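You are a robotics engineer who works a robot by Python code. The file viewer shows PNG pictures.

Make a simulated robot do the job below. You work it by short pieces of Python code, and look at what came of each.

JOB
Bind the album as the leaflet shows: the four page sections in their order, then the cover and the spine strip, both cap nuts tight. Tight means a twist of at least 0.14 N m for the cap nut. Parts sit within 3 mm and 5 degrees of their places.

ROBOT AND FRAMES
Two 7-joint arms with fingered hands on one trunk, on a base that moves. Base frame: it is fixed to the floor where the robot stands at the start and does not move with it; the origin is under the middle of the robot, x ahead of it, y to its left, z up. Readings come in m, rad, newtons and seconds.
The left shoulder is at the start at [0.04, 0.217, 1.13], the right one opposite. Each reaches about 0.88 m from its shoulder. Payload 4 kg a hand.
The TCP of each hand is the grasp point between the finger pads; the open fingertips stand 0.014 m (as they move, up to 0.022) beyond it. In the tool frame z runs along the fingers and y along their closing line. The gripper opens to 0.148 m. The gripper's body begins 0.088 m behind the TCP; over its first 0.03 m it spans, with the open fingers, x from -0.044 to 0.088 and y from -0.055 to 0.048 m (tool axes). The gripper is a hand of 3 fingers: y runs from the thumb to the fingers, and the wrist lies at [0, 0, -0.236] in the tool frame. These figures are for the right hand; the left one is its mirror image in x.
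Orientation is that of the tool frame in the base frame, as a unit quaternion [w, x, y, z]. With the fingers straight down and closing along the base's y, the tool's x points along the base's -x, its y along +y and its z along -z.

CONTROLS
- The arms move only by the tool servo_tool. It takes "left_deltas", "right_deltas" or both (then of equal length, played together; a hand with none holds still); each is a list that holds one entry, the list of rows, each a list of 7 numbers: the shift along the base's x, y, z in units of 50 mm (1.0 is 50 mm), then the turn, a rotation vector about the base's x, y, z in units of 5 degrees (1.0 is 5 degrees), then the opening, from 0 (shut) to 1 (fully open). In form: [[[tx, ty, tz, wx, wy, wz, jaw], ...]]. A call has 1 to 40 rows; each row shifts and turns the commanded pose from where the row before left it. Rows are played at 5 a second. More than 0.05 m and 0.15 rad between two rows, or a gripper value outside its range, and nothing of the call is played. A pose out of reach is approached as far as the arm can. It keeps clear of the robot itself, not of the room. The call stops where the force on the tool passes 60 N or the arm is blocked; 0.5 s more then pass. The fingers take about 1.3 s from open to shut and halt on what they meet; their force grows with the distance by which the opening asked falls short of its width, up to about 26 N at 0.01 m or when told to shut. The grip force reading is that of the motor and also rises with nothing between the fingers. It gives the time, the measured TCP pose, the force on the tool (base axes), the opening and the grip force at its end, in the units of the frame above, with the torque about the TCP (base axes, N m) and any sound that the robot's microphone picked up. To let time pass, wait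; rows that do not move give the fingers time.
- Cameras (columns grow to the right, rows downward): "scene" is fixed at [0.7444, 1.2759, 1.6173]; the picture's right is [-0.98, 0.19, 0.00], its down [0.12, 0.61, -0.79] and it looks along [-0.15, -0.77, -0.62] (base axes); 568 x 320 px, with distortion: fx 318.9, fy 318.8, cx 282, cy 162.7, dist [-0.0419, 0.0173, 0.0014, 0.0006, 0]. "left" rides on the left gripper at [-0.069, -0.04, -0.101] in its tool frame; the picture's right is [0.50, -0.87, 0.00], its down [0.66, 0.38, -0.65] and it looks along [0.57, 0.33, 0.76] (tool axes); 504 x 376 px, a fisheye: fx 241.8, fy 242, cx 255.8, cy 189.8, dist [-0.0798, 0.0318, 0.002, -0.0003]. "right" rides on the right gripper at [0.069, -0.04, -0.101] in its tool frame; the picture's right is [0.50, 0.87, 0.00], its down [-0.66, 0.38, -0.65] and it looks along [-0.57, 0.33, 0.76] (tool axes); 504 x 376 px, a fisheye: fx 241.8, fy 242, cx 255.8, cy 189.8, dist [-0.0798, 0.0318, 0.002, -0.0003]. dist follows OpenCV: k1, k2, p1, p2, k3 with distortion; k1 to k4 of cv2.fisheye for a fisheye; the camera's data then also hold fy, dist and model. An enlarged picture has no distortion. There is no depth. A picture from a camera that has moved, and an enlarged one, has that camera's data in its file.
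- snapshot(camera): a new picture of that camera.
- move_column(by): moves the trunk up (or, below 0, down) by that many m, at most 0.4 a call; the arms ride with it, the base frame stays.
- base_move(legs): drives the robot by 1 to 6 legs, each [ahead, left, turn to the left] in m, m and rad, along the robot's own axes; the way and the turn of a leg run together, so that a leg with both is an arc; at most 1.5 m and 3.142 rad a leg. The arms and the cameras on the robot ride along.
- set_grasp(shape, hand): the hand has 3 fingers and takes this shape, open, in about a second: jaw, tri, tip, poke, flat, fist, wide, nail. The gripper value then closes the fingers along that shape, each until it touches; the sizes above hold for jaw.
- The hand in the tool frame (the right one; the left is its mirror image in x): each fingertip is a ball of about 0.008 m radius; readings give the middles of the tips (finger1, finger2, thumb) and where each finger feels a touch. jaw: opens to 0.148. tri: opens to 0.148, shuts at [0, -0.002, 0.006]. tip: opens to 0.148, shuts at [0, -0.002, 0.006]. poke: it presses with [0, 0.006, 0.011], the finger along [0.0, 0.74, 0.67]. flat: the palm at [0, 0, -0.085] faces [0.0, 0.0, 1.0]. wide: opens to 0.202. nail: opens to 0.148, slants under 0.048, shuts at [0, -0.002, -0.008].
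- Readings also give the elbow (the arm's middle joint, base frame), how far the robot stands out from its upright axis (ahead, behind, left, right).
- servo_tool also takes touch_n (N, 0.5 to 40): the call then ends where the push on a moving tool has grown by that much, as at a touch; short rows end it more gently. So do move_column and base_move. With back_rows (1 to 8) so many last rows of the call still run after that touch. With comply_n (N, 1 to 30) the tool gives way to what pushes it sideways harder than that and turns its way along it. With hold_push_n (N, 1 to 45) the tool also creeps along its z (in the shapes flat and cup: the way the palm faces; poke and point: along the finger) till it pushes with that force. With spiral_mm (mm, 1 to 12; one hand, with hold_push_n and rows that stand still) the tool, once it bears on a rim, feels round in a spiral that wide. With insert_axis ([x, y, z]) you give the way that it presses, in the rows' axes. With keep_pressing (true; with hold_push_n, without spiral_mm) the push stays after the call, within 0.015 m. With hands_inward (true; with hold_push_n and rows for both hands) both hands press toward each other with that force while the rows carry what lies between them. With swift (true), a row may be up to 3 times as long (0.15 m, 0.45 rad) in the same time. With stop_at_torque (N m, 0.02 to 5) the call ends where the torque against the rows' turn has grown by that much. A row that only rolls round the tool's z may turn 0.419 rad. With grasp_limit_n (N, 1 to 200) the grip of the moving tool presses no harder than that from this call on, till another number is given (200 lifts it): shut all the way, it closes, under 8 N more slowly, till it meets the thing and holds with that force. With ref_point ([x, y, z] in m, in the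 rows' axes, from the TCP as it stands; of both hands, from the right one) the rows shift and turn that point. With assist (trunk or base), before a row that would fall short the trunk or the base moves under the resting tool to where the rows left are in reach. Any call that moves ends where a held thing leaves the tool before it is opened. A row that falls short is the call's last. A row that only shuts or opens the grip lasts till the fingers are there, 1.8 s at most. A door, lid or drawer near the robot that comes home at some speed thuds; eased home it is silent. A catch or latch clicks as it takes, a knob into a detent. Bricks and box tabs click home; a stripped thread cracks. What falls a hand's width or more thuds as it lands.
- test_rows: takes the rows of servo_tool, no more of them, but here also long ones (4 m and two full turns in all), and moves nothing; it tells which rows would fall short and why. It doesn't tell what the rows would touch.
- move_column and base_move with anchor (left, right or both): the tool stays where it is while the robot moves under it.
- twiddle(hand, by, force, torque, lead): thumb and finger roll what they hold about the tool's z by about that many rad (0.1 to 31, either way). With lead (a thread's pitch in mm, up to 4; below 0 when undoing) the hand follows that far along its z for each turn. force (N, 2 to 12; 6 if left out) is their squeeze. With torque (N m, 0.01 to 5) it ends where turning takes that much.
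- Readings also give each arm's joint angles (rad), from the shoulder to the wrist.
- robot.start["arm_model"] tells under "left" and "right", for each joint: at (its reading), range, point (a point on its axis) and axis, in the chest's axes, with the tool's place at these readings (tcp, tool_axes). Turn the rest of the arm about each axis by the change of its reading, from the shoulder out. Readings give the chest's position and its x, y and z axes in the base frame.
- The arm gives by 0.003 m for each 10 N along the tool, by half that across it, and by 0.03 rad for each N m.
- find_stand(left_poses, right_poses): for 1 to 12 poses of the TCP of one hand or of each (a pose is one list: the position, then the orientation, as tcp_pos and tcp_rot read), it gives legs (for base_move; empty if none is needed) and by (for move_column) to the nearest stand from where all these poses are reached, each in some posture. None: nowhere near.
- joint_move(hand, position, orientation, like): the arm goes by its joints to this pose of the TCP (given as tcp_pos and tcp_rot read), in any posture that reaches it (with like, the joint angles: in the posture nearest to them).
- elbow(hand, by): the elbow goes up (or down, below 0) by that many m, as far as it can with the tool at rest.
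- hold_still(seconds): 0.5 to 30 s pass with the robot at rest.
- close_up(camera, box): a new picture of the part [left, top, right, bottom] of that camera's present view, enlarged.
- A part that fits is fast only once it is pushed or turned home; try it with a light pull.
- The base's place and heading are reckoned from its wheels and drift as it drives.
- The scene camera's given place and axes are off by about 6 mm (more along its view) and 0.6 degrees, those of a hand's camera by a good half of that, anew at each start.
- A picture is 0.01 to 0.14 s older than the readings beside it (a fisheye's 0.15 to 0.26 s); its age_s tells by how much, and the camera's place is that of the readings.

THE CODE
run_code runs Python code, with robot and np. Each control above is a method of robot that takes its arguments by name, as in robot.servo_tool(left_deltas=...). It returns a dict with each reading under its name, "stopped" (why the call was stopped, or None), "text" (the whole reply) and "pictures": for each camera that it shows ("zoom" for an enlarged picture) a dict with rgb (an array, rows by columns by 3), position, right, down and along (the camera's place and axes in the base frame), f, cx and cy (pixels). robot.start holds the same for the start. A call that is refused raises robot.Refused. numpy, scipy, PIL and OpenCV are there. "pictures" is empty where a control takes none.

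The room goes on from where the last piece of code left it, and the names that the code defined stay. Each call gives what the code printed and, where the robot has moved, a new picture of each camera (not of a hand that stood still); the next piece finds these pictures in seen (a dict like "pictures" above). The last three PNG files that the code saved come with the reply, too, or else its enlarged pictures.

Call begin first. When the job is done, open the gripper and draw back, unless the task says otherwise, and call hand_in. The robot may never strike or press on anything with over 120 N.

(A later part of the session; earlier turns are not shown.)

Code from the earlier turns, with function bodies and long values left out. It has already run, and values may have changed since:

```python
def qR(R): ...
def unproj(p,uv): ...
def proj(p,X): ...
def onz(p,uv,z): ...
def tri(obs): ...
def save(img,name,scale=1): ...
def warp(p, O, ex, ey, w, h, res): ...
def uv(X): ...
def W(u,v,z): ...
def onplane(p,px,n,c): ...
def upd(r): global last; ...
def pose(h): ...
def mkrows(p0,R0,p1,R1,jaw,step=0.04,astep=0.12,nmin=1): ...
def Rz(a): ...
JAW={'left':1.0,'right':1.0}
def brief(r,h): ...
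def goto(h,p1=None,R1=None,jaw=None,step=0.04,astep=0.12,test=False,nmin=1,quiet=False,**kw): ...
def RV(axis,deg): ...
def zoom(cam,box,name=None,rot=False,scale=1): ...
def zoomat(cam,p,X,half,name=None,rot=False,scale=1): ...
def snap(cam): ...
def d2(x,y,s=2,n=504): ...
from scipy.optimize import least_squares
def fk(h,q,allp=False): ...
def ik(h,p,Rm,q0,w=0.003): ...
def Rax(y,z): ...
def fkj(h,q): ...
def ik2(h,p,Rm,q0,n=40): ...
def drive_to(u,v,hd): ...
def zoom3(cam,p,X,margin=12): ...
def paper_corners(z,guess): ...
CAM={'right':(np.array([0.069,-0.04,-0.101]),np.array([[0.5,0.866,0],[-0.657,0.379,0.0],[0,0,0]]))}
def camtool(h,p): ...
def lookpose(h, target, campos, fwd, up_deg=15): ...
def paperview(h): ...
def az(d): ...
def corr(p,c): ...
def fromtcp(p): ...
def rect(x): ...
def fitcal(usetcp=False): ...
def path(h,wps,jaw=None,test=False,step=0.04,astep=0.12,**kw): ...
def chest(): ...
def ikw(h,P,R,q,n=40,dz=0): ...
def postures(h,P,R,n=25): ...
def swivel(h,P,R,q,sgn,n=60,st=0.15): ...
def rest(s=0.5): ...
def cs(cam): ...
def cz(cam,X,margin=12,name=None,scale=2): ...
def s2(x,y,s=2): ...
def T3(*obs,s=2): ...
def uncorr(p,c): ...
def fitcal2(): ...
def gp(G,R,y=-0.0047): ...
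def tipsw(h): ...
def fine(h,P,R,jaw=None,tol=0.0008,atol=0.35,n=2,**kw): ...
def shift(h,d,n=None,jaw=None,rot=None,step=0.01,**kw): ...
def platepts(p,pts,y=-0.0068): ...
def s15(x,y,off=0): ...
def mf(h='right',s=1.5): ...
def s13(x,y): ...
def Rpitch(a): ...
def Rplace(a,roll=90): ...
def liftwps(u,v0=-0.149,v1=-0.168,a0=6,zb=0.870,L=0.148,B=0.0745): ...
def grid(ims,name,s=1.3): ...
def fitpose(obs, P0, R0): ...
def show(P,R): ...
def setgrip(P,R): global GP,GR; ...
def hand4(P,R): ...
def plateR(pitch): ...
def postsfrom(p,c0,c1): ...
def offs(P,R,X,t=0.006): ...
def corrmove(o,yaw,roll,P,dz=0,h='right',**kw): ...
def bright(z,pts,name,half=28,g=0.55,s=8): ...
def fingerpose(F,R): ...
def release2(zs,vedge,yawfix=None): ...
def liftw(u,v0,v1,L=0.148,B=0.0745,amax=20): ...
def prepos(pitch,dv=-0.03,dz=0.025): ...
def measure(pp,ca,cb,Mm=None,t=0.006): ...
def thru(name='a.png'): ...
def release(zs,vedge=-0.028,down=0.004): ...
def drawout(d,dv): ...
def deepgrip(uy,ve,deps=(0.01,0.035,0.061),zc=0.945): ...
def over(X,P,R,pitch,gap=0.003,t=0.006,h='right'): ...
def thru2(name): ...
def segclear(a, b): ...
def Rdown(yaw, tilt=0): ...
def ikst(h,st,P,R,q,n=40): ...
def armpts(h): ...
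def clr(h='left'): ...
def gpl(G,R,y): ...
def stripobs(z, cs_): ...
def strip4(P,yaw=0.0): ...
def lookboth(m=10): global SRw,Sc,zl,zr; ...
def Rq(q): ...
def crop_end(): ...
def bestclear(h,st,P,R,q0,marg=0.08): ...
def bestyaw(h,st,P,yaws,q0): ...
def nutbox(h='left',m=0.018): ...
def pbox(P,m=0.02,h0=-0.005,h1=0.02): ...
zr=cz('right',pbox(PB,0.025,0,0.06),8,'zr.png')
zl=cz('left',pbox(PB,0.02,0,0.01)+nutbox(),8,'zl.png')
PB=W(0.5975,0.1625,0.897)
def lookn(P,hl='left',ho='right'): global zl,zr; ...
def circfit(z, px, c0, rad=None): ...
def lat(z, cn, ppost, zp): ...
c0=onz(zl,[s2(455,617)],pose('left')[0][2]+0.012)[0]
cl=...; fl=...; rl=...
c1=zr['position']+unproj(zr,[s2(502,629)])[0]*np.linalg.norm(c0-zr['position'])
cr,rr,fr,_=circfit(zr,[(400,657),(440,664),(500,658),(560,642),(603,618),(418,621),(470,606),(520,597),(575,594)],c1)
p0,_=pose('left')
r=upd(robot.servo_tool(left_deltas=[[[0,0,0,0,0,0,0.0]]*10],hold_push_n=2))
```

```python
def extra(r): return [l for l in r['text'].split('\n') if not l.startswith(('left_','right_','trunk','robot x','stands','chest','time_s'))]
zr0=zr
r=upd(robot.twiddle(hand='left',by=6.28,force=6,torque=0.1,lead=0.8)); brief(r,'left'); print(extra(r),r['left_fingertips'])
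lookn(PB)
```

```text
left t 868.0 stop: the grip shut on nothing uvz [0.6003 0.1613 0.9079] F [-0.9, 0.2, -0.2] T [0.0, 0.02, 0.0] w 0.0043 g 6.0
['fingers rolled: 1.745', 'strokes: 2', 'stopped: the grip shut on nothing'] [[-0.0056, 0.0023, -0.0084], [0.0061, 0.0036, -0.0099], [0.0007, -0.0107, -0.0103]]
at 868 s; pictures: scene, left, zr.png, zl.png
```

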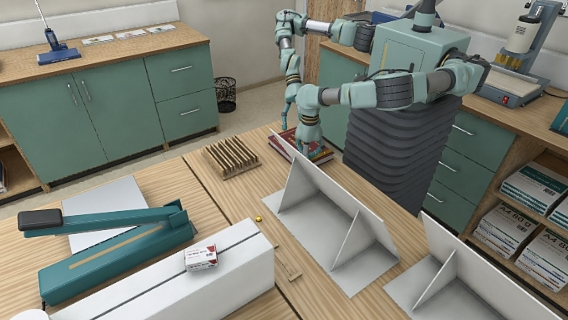

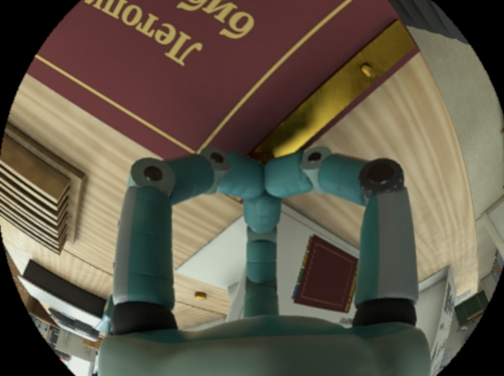

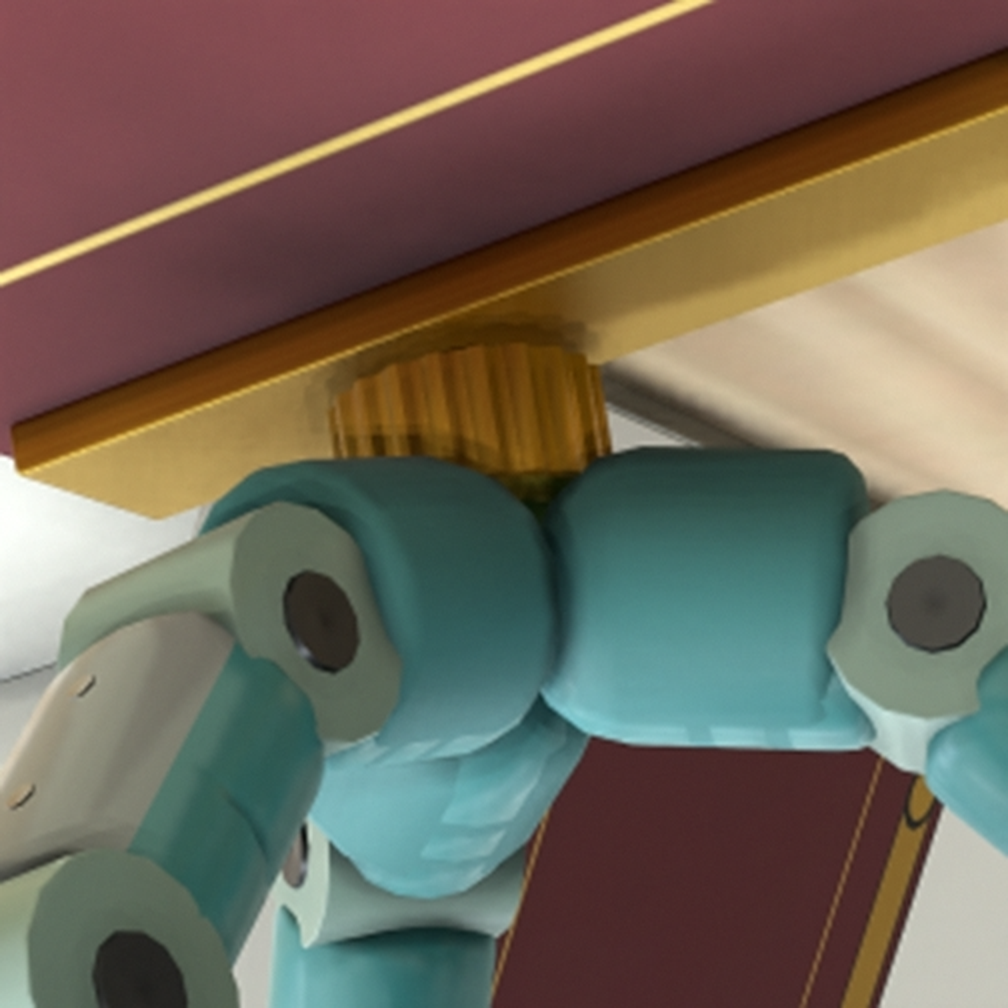

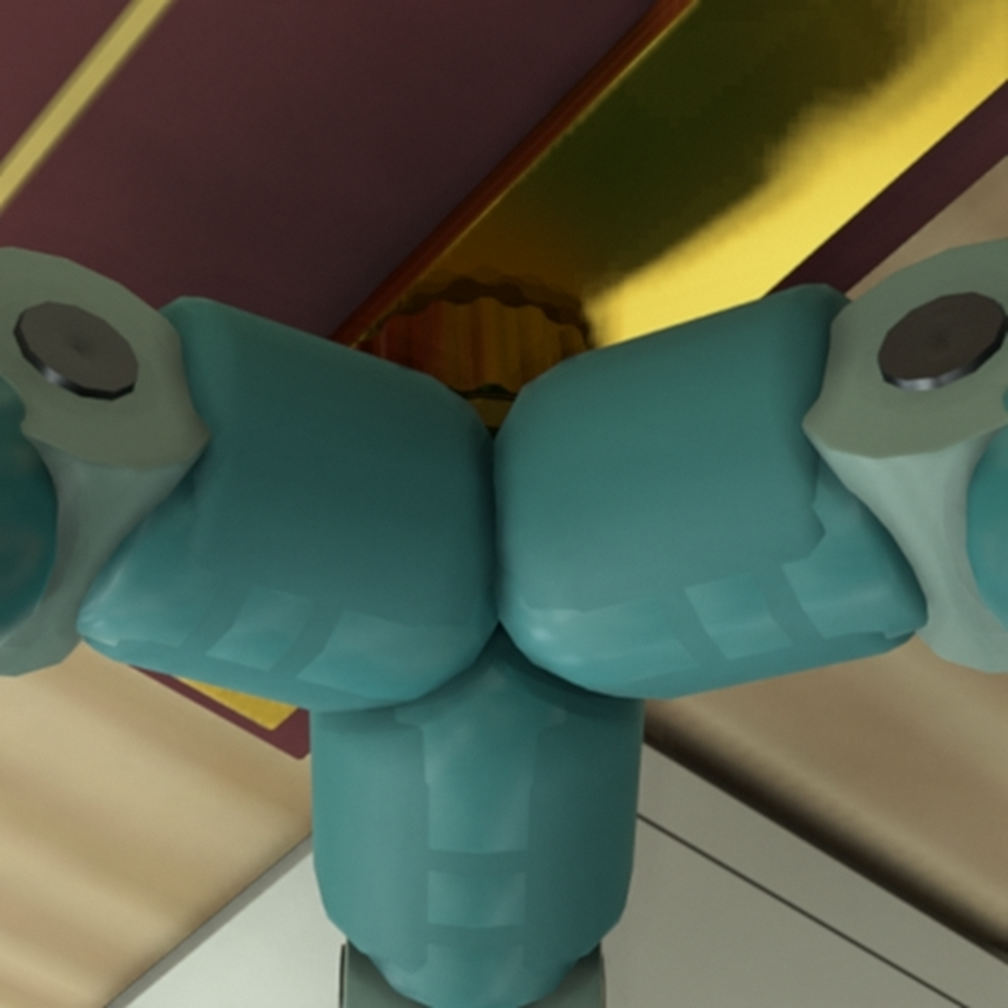

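```python
r=rest(); print(r['text'])
pl,Rl=pose('left'); y=uv(Rl.apply([0,1,0])); print('left yaw',np.degrees(np.arctan2(y[1],y[0])),'z',uv(Rl.apply([0,0,1])),'cam',uv(pl+Rl.apply(CAM['left'][0])))
print('right',uv(pose('right')[0]),[uv(t).round(3) for t in tipsw('right')])
print(armpts('left').round(3))
z=cz('scene',[W(0.45,-0.1,0.86),W(0.75,0.3,1.2)],10,'s.png')
```

```text
time_s: 868.5
left_tcp_pos: [0.4858, 0.3868, 0.9101]
left_tcp_rot: [-0.012, 0.688, 0.726, 0.015]
left_force: [-0.9, -0.4, 5.4]
left_mean force: [-0.18, -0.03, 3.48]
left_wrist_torque: [-0.03, -0.01, 0.03]
left_width: 0.0
left_finger_force: 4.6
left_shape: nail
left_fingertips: [[-0.0054, 0.0032, -0.0066], [0.0061, 0.0035, -0.0071], [-0.0006, -0.009, -0.0072]]
left_touch: [-, -, [0.0008, -0.003, -0.003]]
left_joint angles: [1.707, 0.033, -1.993, 1.552, -1.845, 1.408, -2.438]
left_elbow: [0.3261, 0.5807, 1.2528]
right_tcp_pos: [0.4771, 0.2455, 0.976]
right_tcp_rot: [0.147, -0.384, 0.837, 0.361]
right_force: [-0.3, -0.1, 0.0]
right_mean force: [-0.09, -0.13, -0.24]
right_wrist_torque: [0.0, 0.0, -0.02]
right_width: 0.1331
right_finger_force: 0.1
right_shape: jaw
right_fingertips: [[0.0646, 0.0371, 0.006], [-0.0638, 0.037, 0.006], [-0.0008, -0.0748, 0.0061]]
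right_joint angles: [1.73, 1.199, -2.065, 2.292, -1.763, 0.553, 1.993]
right_elbow: [0.4413, -0.1864, 1.2289]
trunk travel left (down, up): [-0.388, 0.118]
robot x, y, heading: [0.0402, 0.2338, 0.418]
stands out: [0.527, 0.276, 0.281, 0.621]
chest position: [0.0422, 0.2346, 1.2158]
chest axes: [[0.9144, 0.4047, -0.0033], [-0.4047, 0.9144, 0.0015], [0.0036, 0.0, 1.0]]
left yaw -20.22693184786443 z [ 0.0181  0.0339 -0.9993] cam [0.5349 0.1105 1.0073]
right [0.5353 0.0368 0.976 ] [array([0.465, 0.052, 0.956]), array([0.57 , 0.082, 1.023]), array([ 0.576, -0.012,  0.935])]
[[0.166 0.343 1.217]
 [0.166 0.414 1.217]
 [0.275 0.419 1.232]
 [0.531 0.404 1.254]
 [0.571 0.325 1.222]
 [0.593 0.154 1.146]
 [0.595 0.157 1.091]]
at 868 s; pictures: scene, left, s.png
```

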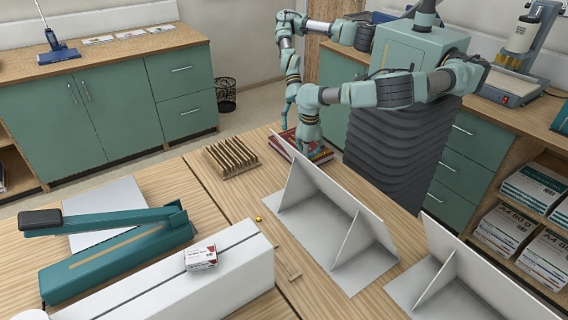

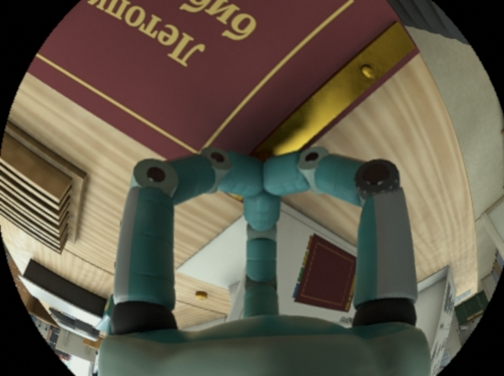

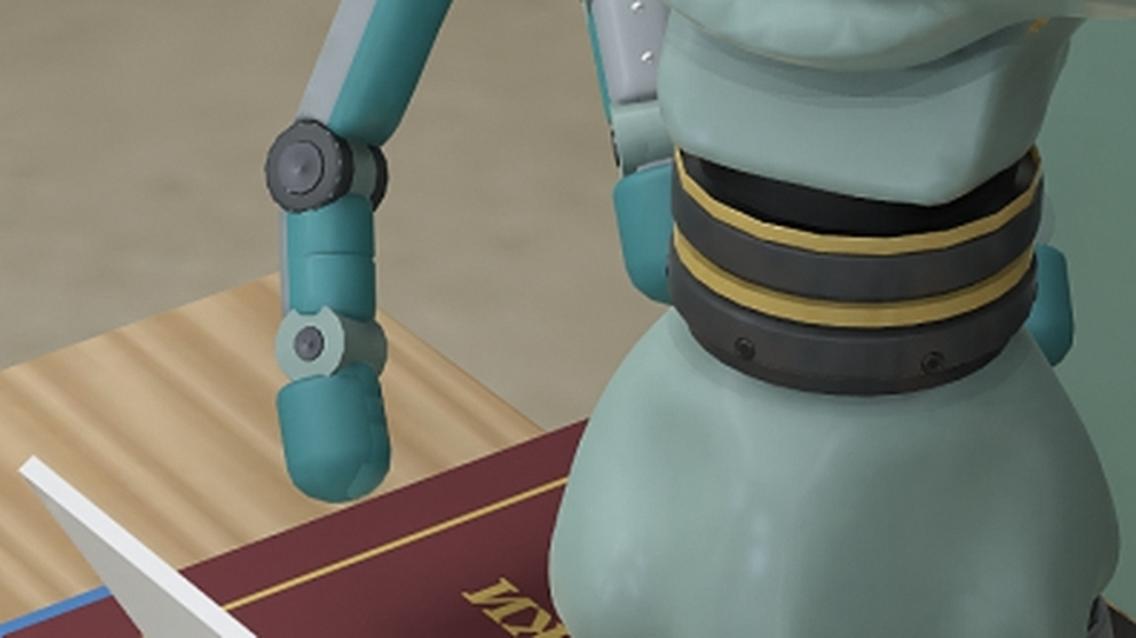

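```python
shift('left',[0,0,0.008],n=2)
shift('left',[0,0,0.0],n=3,jaw=0.25)
RO=lookpose('right',PB,W(0.50,-0.155,0.99),az(70),15); P,R=RO
for t in [[0.065,0.037,0.006],[-0.065,0.037,0.006],[0,-0.075,0.006],[0,0,-0.088],[0,0,-0.236]]:
    X=uv(P+R.apply(t)); print(t,X.round(3),round(float(np.hypot(X[0]-0.599,X[1]-0.1636)),3))
goto('right',P,R,step=0.02)
CB=W(0.599,0.1636,0)
def npose(C,yaw,z): return np.r_[C[:2],z]+0.0012*az(yaw),Rdown(yaw)
path('left',[npose(CB,y,0.92) for y in (-20,20,60,100,120)],astep=0.14)
rest(); lookn(PB)
```

```text
left t 869.4 stop: None uvz [0.5986 0.1616 0.9152] F [0.2, 0.1, 0.0] T [-0.02, 0.0, 0.03] w 0.0 g 4.5
left t 870.9 stop: None uvz [0.599  0.1616 0.9153] F [0.2, -1.0, -0.1] T [-0.03, 0.0, 0.02] w 0.036 g 0.0
[0.065, 0.037, 0.006] [ 0.469 -0.031  0.963] 0.234
[-0.065, 0.037, 0.006] [0.569 0.012 1.034] 0.154
[0, -0.075, 0.006] [ 0.589 -0.074  0.94 ] 0.238
[0, 0, -0.088] [ 0.529 -0.1    1.041] 0.273
[0, 0, -0.236] [ 0.508 -0.21   1.137] 0.385
right t 873.0 stop: None uvz [ 0.5414 -0.0327  0.9842] F [-1.2, 0.4, -0.6] T [-0.03, -0.03, 0.01] w 0.1331 g 0.1
left t 877.4 stop: None uvz [0.5989 0.1641 0.9209] F [0.2, -0.6, -0.7] T [-0.01, 0.0, 0.01] w 0.036 g 0.1
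   q [1.564, 0.113, -1.772, 1.562, -2.061, 1.635, -0.098] elbow [0.5301 0.4325 1.2176]
at 878 s; pictures: scene, right, left, zr.png, zl.png
```

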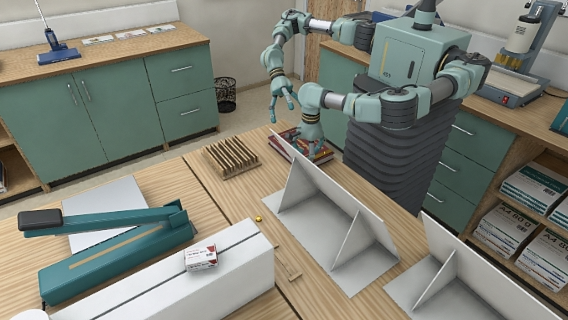

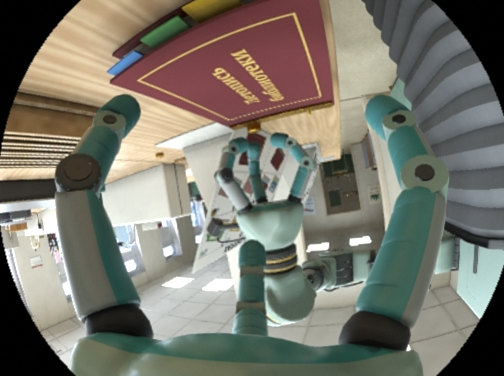

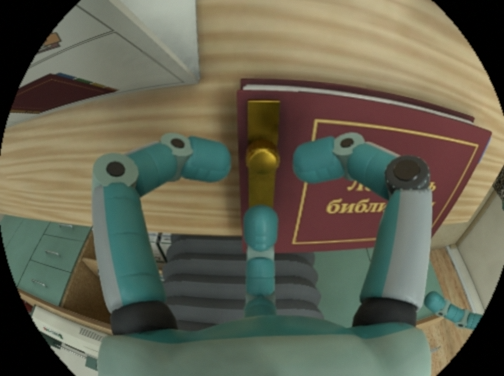

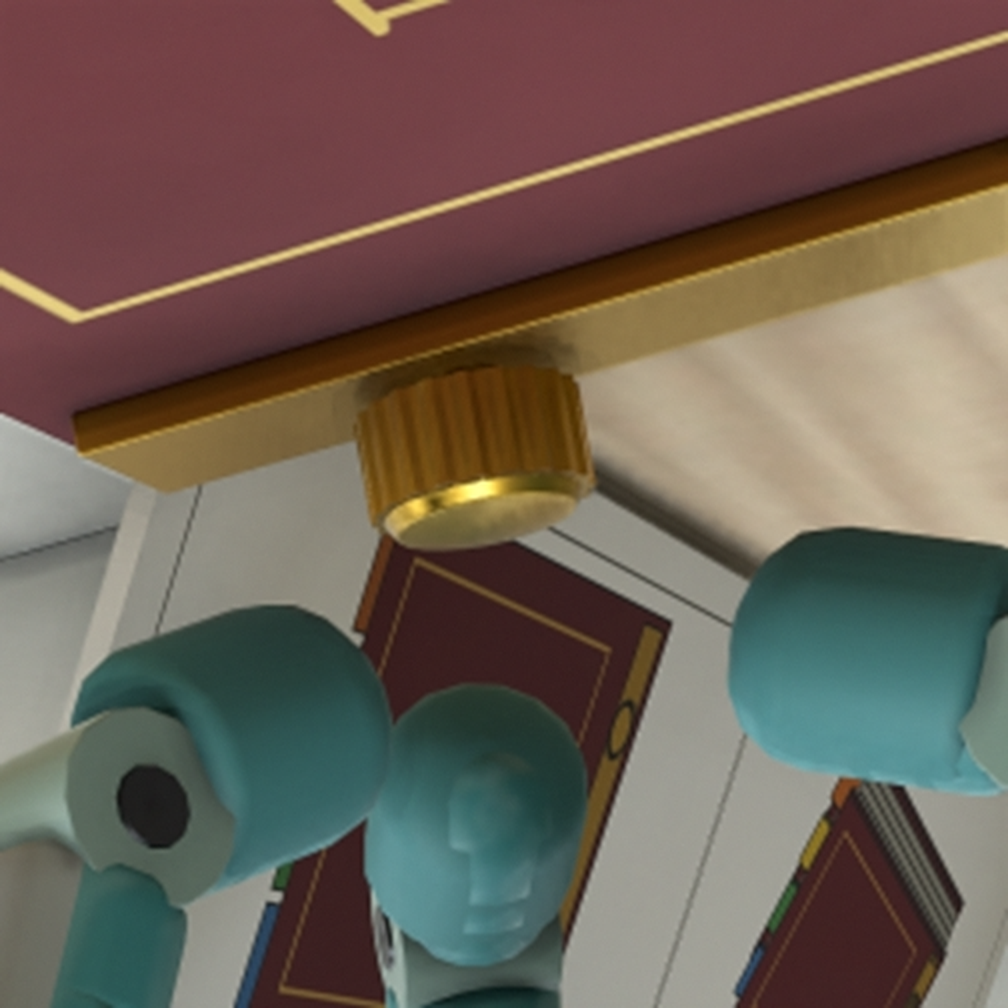

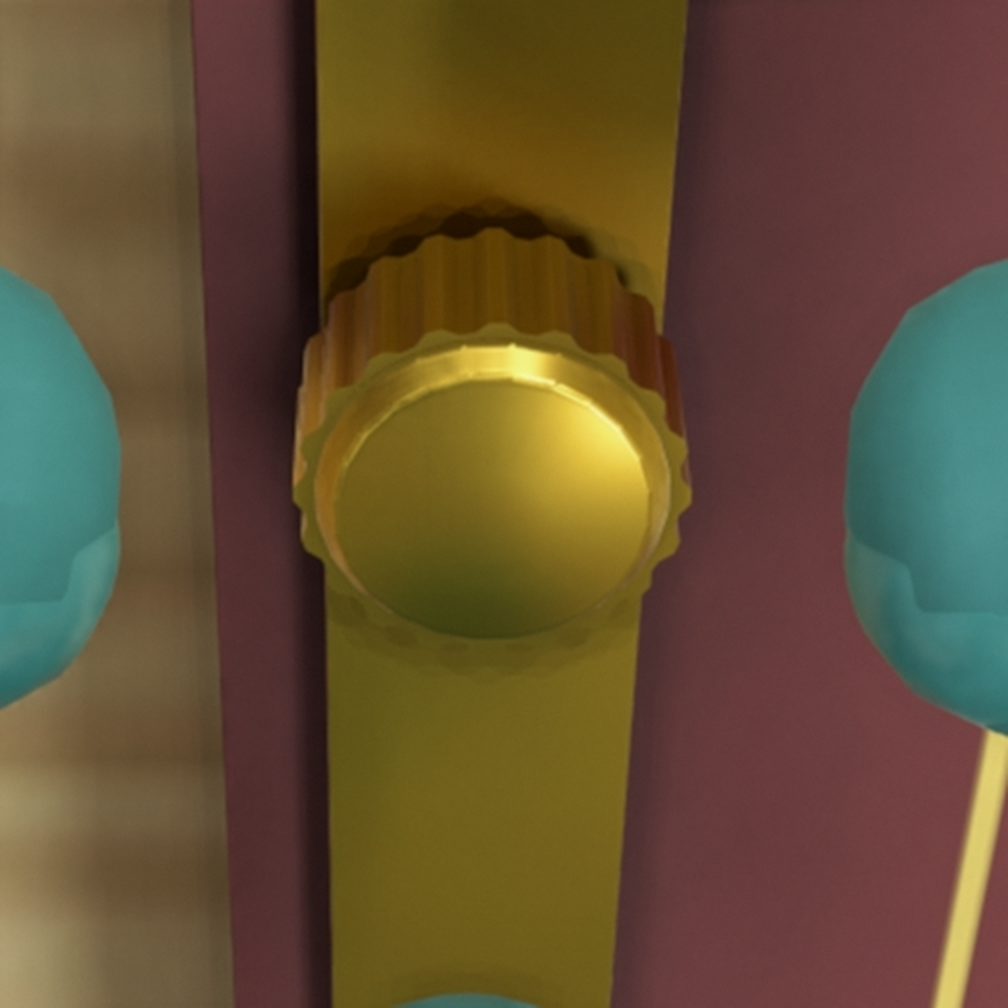

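```python
print(uv(onz(zl,[s2(491,510)],0.908)[0]),uv(onz(zl,[s2(491,510)],0.907)[0]))
fine('left',*npose(CB,120,0.8955),jaw=0.23,tol=0.001)
r=upd(robot.servo_tool(left_deltas=[[[0,0,0,0,0,0,0.0]]*2],grasp_limit_n=6)); JAW['left']=0.0
brief(r,'left'); print(r['left_fingertips'],r.get('left_touch'),mf('left'))
lookn(PB)
```

```text
[0.5961 0.1622 0.908 ] [0.5954 0.1622 0.907 ]
left at [0.5981 0.165  0.896 ] err mm [-0.3  0.3  0.5] deg [-0.09 -0.35 -0.07] F [-0.4, 0.0, 3.2]
left t 882.4 stop: None uvz [0.5975 0.165  0.8942] F [-3.0, -0.3, 3.0] T [0.02, -0.06, -0.05] w 0.018 g 6.0
[[-0.0123, 0.0094, -0.0085], [0.0113, 0.0072, -0.0088], [-0.0007, -0.0196, -0.0083]] [[-0.0113, 0.004, -0.0006], [0.008, 0.0035, -0.0079], [-0.0048, -0.0142, -0.0015]] [-2.6858  0.4381  2.49  ]
at 884 s; pictures: scene, left, zr.png, zl.png
```

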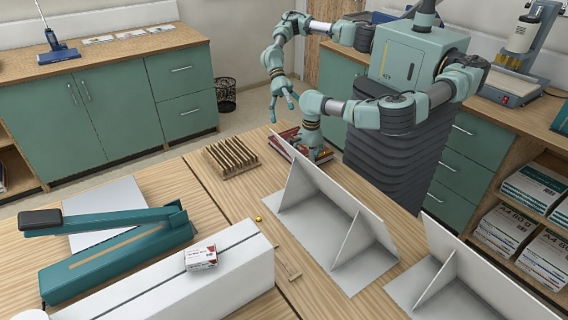

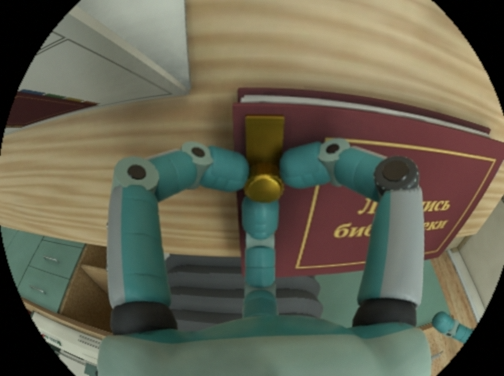

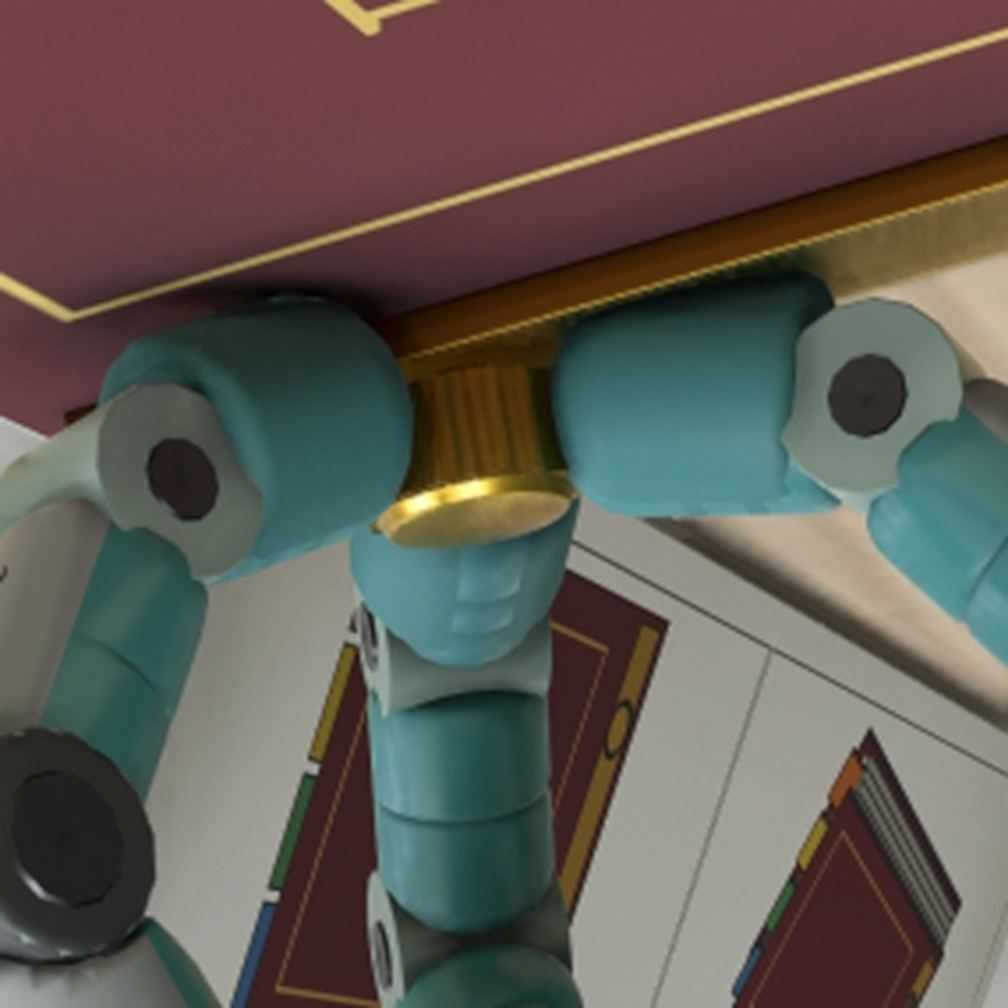

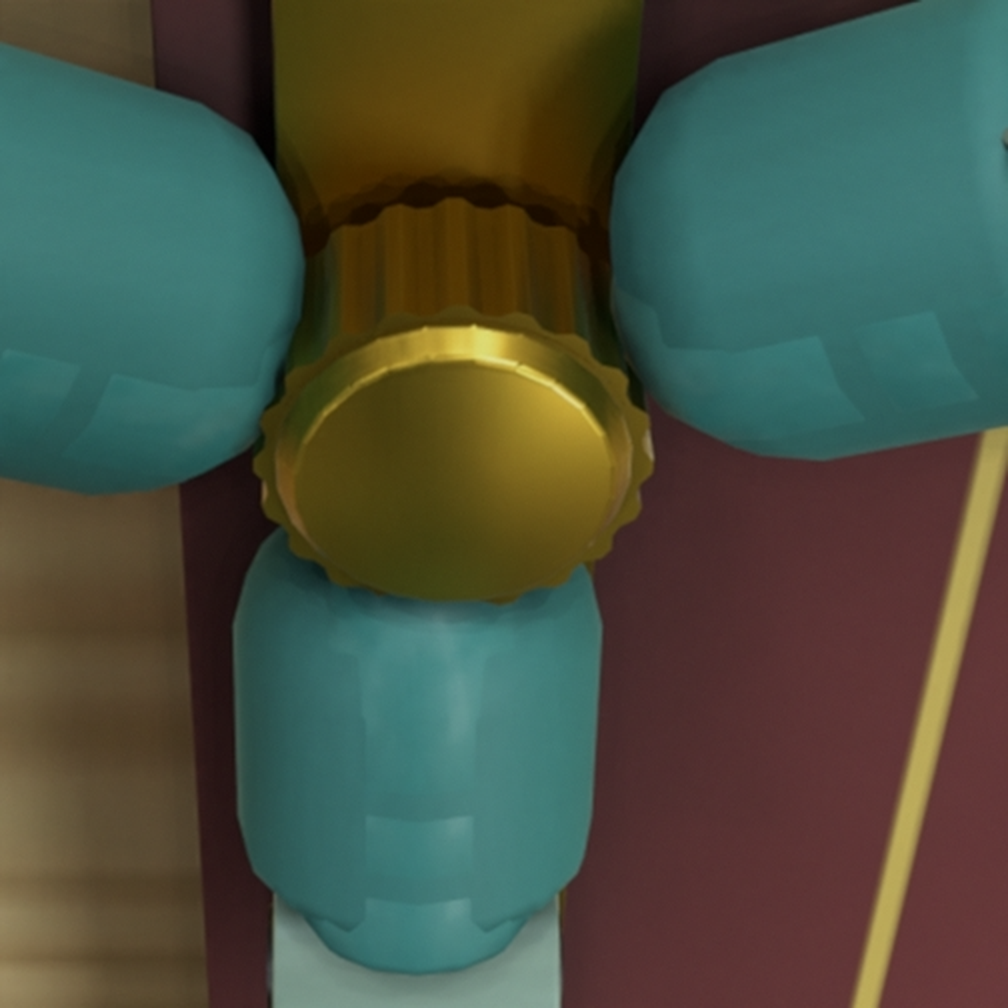

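```python
CB=W(0.5988,0.1631,0)
def grip(h,lim):
    r=upd(robot.servo_tool(**{h+'_deltas':[[[0,0,0,0,0,0,0.0]]*2]},grasp_limit_n=lim)); JAW[h]=0.0; return r
def ungrip(h,j=0.2):
    r=upd(robot.servo_tool(**{h+'_deltas':[[[0,0,0,0,0,0,j]]*2]})); JAW[h]=j; return r
ungrip('left')
fine('left',*npose(CB,120,0.8978),tol=0.0008)
r=grip('left',6); brief(r,'left'); print(r['left_fingertips'],r.get('left_touch'),mf('left'))
def yawof(h):
    y=uv(pose(h)[1].apply([0,1,0])); return float(np.degrees(np.arctan2(y[1],y[0])))
def turn(h,deg,dz=0.0,per=8.0,**kw):
    n=int(np.ceil(abs(deg)/per)); R=pose(h)[1]; ref=R.apply([0,-0.0012,0])
    rows=[[0,0,dz/n/0.05,0,0,deg/n/5,float(JAW[h])]]*n
    r=upd(robot.servo_tool(**{h+'_deltas':[rows]},ref_point=list(map(float,ref)),**kw)); return r
r=turn('left',-60,dz=-0.0001,stop_at_torque=0.08); brief(r,'left'); print(yawof('left'),r['left_fingertips'],r.get('left_touch'),extra(r),mf('left'))
lookn(PB)
```

```text
left at [0.5973 0.1635 0.897 ] err mm [-0.9 -0.7 -0.8] deg [0.32 0.36 0.29] F [0.2, 0.0, 0.0]
left t 889.7 stop: None uvz [0.5973 0.1633 0.8964] F [-0.6, -0.3, -0.2] T [0.01, -0.02, 0.0] w 0.0173 g 4.2
[[-0.0128, 0.008, -0.0085], [0.0133, 0.007, -0.0092], [-0.0001, -0.0175, -0.0093]] [[-0.0085, 0.0039, -0.0091], [0.0072, 0.0036, -0.0092], [0.0002, -0.0114, -0.0094]] [-0.2743  0.0963  0.16  ]
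left t 893.4 stop: None uvz [0.5995 0.1651 0.8971] F [1.2, -0.5, 0.4] T [0.01, -0.03, 0.04] w 0.0165 g 4.0
60.16232020091874 [[-0.0121, 0.009, -0.0086], [0.0115, 0.0081, -0.008], [0.0001, -0.0178, -0.0077]] [[-0.0078, 0.0038, -0.0084], [0.0068, 0.0037, -0.0077], [-0.0007, -0.0116, -0.008]] ["left joints allow a turn about the tool's z of: [1.92, -4.538]"] [-0.1426  0.3009  0.05  ]
at 895 s; pictures: scene, left, zr.png, zl.png
```

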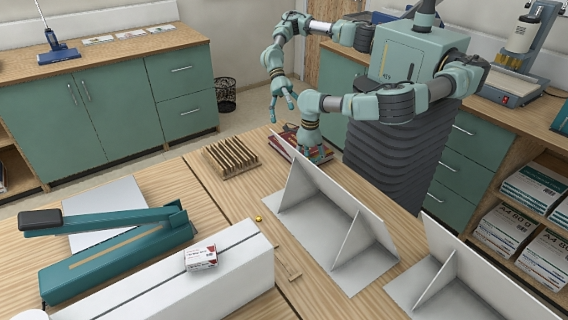

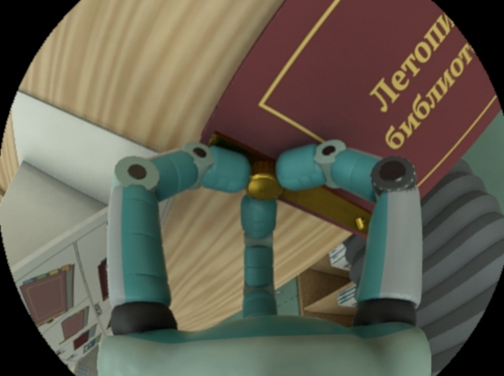

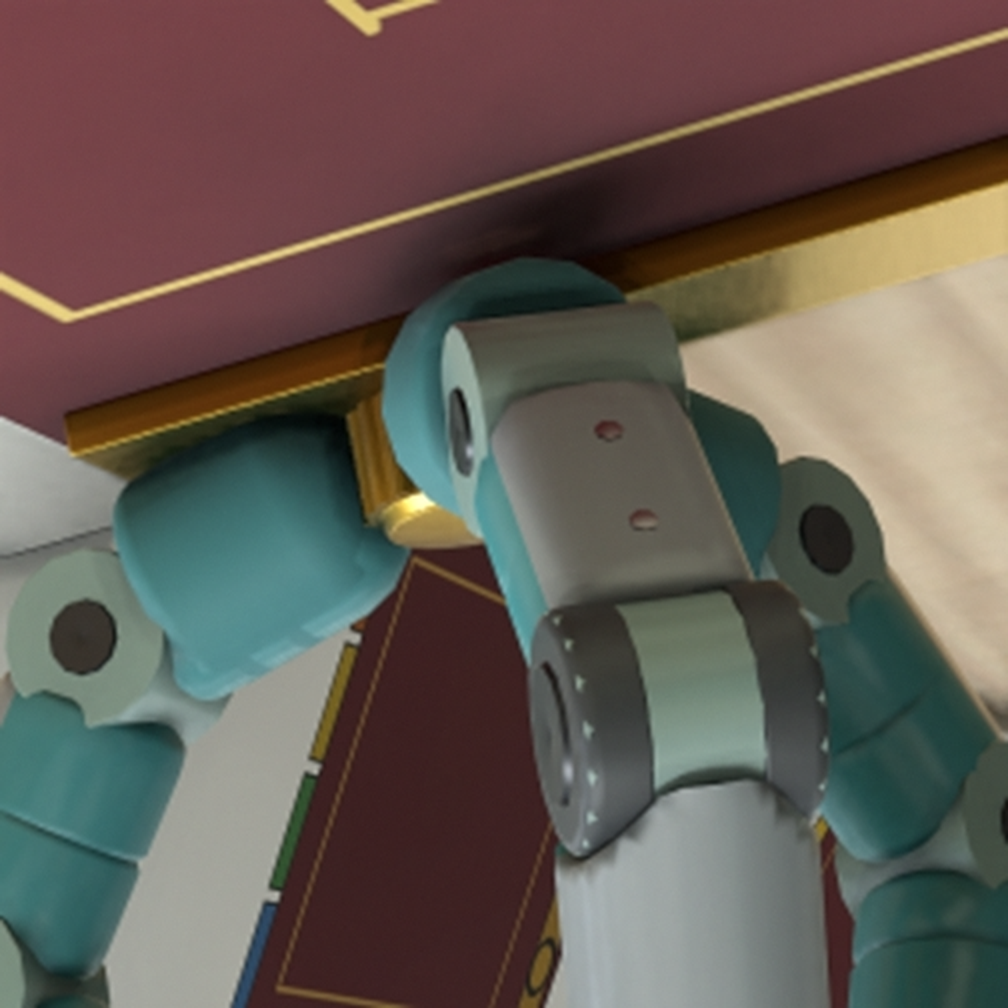

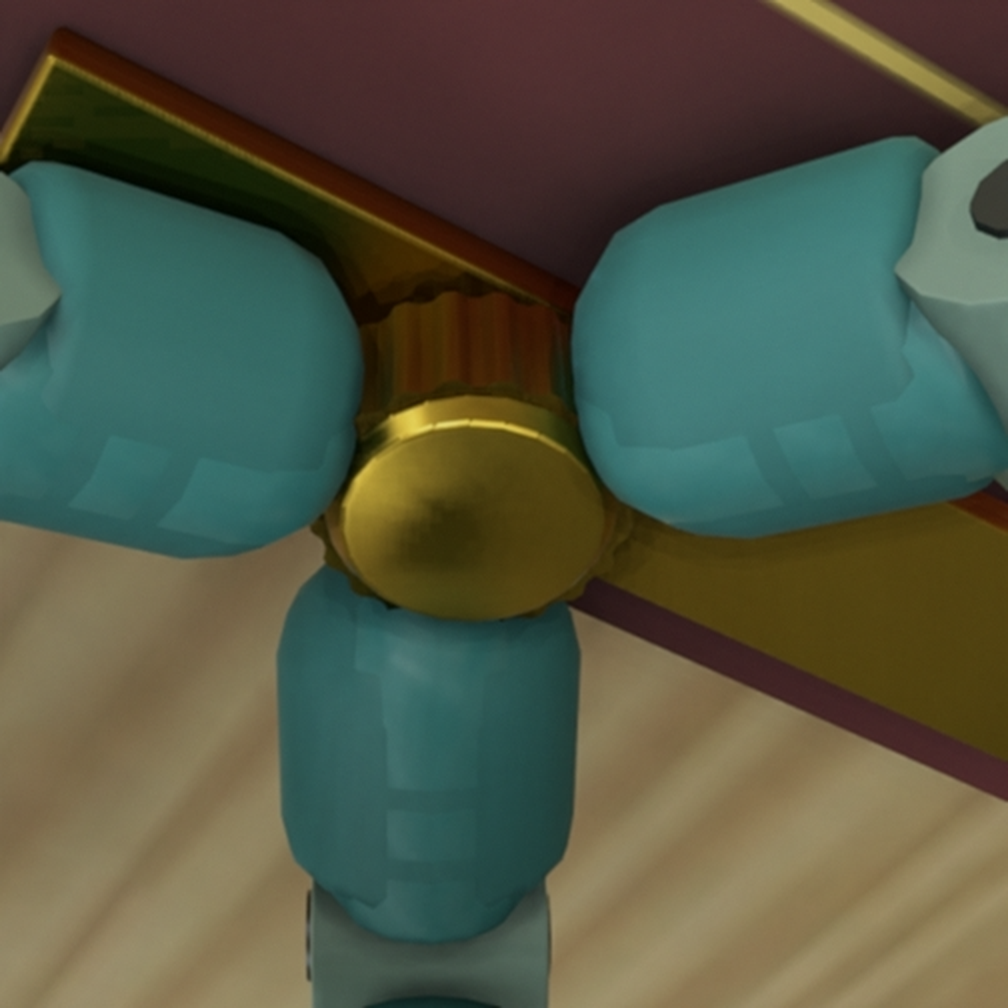

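```python
def stroke(h,C,y0,deg,z,lim=6,tq=0.08,verbose=True):
    ya=yawof(h); 
    if JAW[h]==0: ungrip(h)
    d=(y0-ya+180)%360-180
    if d<-30: d+=360
    n=max(1,int(abs(d)//40)+1)
    wps=[npose(C,ya+d*(i+1)/n,z+0.002) for i in range(n)]
    p,R=pose(h); rows=[]
    for P,Q in wps: rows+=mkrows(p,R,P,Q,JAW[h],0.04,0.14); p,R=np.array(P),Q
    r=upd(robot.servo_tool(**{h+'_deltas':[rows]}))
    if r['stopped']: print('back stopped',r['stopped']); return r
    rest(); r=goto(h,*npose(C,y0,z),quiet=True,nmin=2); rest()
    r=grip(h,lim); g=(r[h+'_width'],r[h+'_finger_force'],[t[2] if t else None for t in r.get(h+'_touch',[])],round(float(pose(h)[0][2]),4))
    if r[h+'_width']<0.012: print('grip too narrow',g); r['stopped']='narrow'; return r
    r=turn(h,-deg,dz=-0.0008*deg/360,stop_at_torque=tq)
    print('grip',g,'-> yaw',round(yawof(h),1),'z',round(float(pose(h)[0][2]),4),'w',r[h+'_width'],'F',r[h+'_force'],'Tz',r[h+'_wrist_torque'][2],[t[2] if t else None for t in r.get(h+'_touch',[])],r['stopped'],[l for l in extra(r) if 'allow' not in l])
    return r
r=turn('left',-60,dz=-0.0001,stop_at_torque=0.08); brief(r,'left')
for i in range(2):
    r=stroke('left',CB,120,120,0.8972)
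    if r['stopped']: break
ungrip('left',0.25); shift('left',[0,0,0.02],n=2); path('left',[npose(CB,y,0.92) for y in (40,80,120)],astep=0.14); rest(); lookn(PB)
```

```text
left t 897.1 stop: None uvz [0.5997 0.1631 0.8962] F [1.6, 0.2, -0.4] T [0.02, -0.02, 0.0] w 0.0166 g 4.1
grip (0.0156, 5.9, [-0.0088, -0.0078, -0.009], 0.897) -> yaw -0.3 z 0.8965 w 0.015 F [-1.9, 0.6, -0.5] Tz 0.02 [-0.0091, -0.0083, -0.0082] None []
grip (0.0157, 6.5, [-0.0091, -0.0089, -0.0084], 0.8962) -> yaw 0.2 z 0.8966 w 0.0157 F [-1.6, -0.1, 0.0] Tz 0.03 [-0.0077, -0.0076, -0.0073] None []
left t 923.3 stop: None uvz [0.6004 0.1637 0.9159] F [0.3, 0.1, -0.1] T [0.0, -0.02, -0.02] w 0.0356 g 0.1
left t 926.9 stop: None uvz [0.5988 0.1615 0.9207] F [-0.3, 0.3, 0.5] T [0.03, 0.01, 0.0] w 0.0356 g 0.1
   q [1.583, 0.108, -1.784, 1.569, -2.046, 1.618, -0.08] elbow [0.5278 0.432  1.2197]
at 927 s; pictures: scene, left, zr.png, zl.png
```

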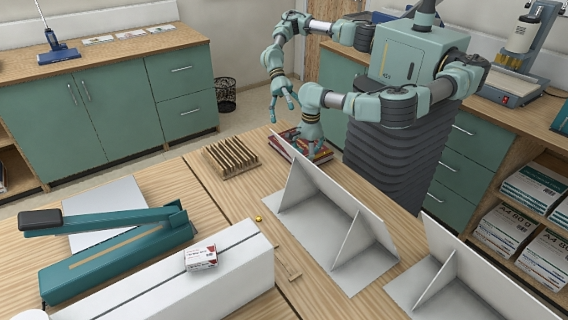

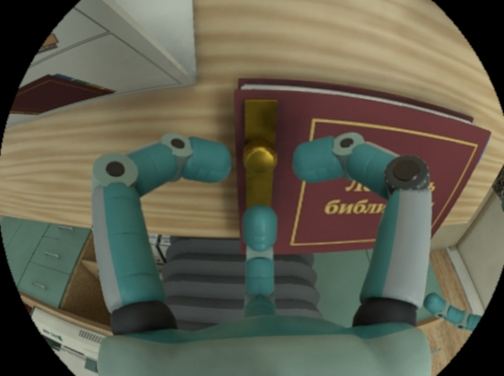

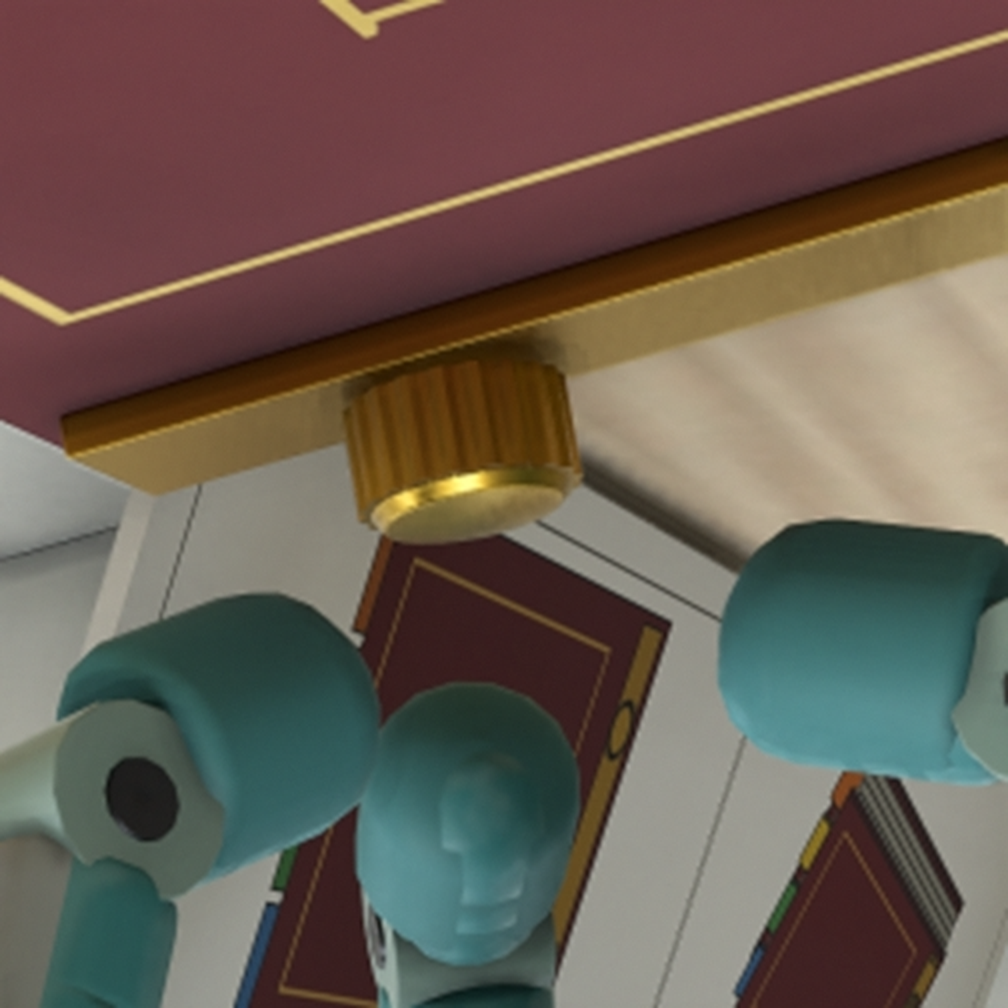

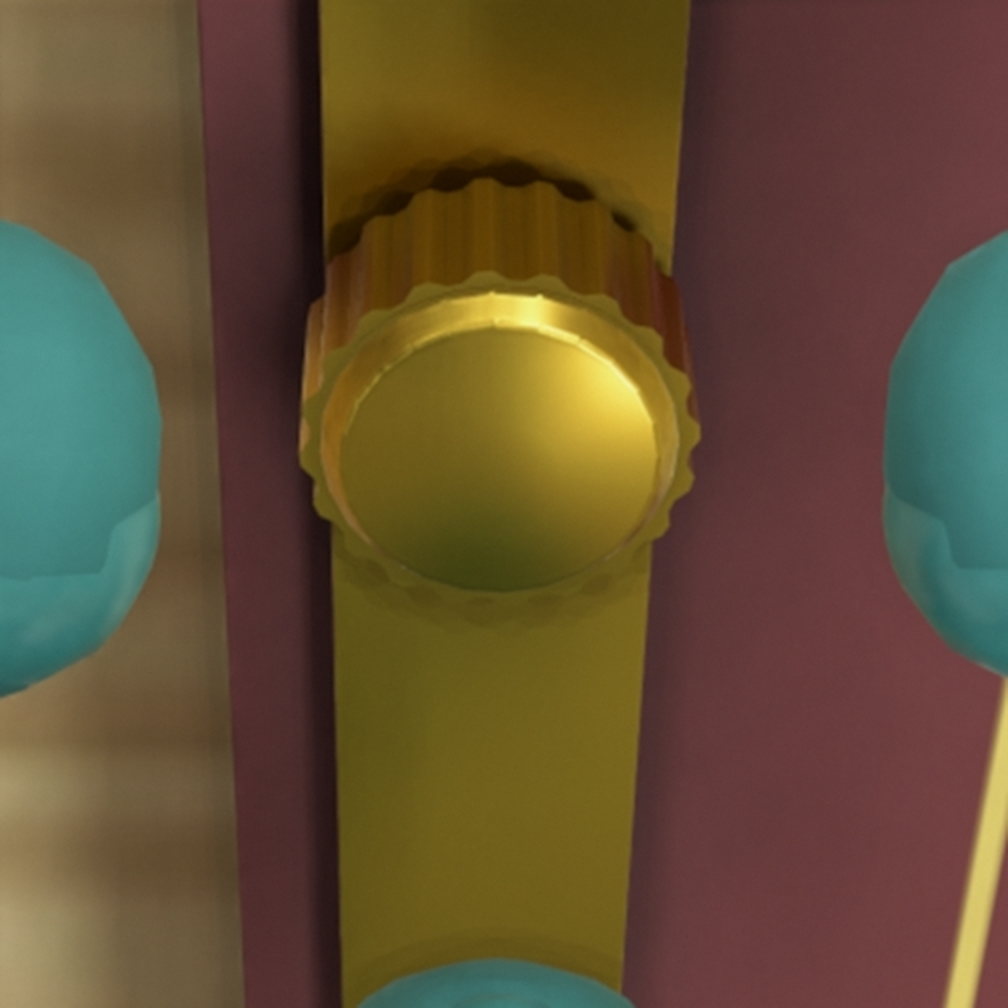

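```python
QH=RV(W(1,0,0),20)*Rdown(150); print(uv(QH.apply([0,0,1])))
PH=W(0.555,-0.014,0.909)
wp=[(PH+[0,0,0.06],QH),(PH+[0,0,0.012],QH)]
path('right',wp,jaw=0.2,test=True)
path('right',wp,jaw=0.2,step=0.02)
print([uv(t).round(3) for t in tipsw('right')])
r=shift('right',[0,0,-0.018],n=12,touch_n=7); print(mf('right'),[uv(t).round(3) for t in tipsw('right')])
lookn(PB)
```

```text
[-0.      0.342  -0.9397]
4 every row is in reach
right fingertips at the last pose, as now bent (base frame): [[0.469, 0.15, 0.903], [0.486, 0.272, 0.941], [0.588, 0.202, 0.903]]
right t 929.8 stop: None uvz [ 0.5552 -0.0132  0.9209] F [0.0, 0.4, 0.5] T [0.03, 0.01, 0.0] w 0.0303 g 0.0
   q [1.772, 0.976, -2.103, 2.037, -1.702, 1.051, 1.18] elbow [ 0.3977 -0.3018  1.25  ]
[array([ 0.535, -0.021,  0.912]), array([0.555, 0.011, 0.923]), array([ 0.576, -0.021,  0.911])]
right t 932.6 stop: stopped in row 11 (right hand): the force on the tool changed by as much as was asked; the commanded pose now lies on the row's line, as far along as the tool got uvz [ 0.5555 -0.0128  0.9114] F [0.1, -1.0, 2.8] T [-0.04, -0.09, 0.0] w 0.0294 g 0.0
    right_touch: [-, -, [0.0048, -0.0229, 0.0146]]
[-0.4474  0.2253  2.68  ] [array([ 0.536, -0.022,  0.902]), array([0.555, 0.011, 0.913]), array([ 0.576, -0.021,  0.902])]
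at 934 s; pictures: scene, right, zr.png, zl.png
```

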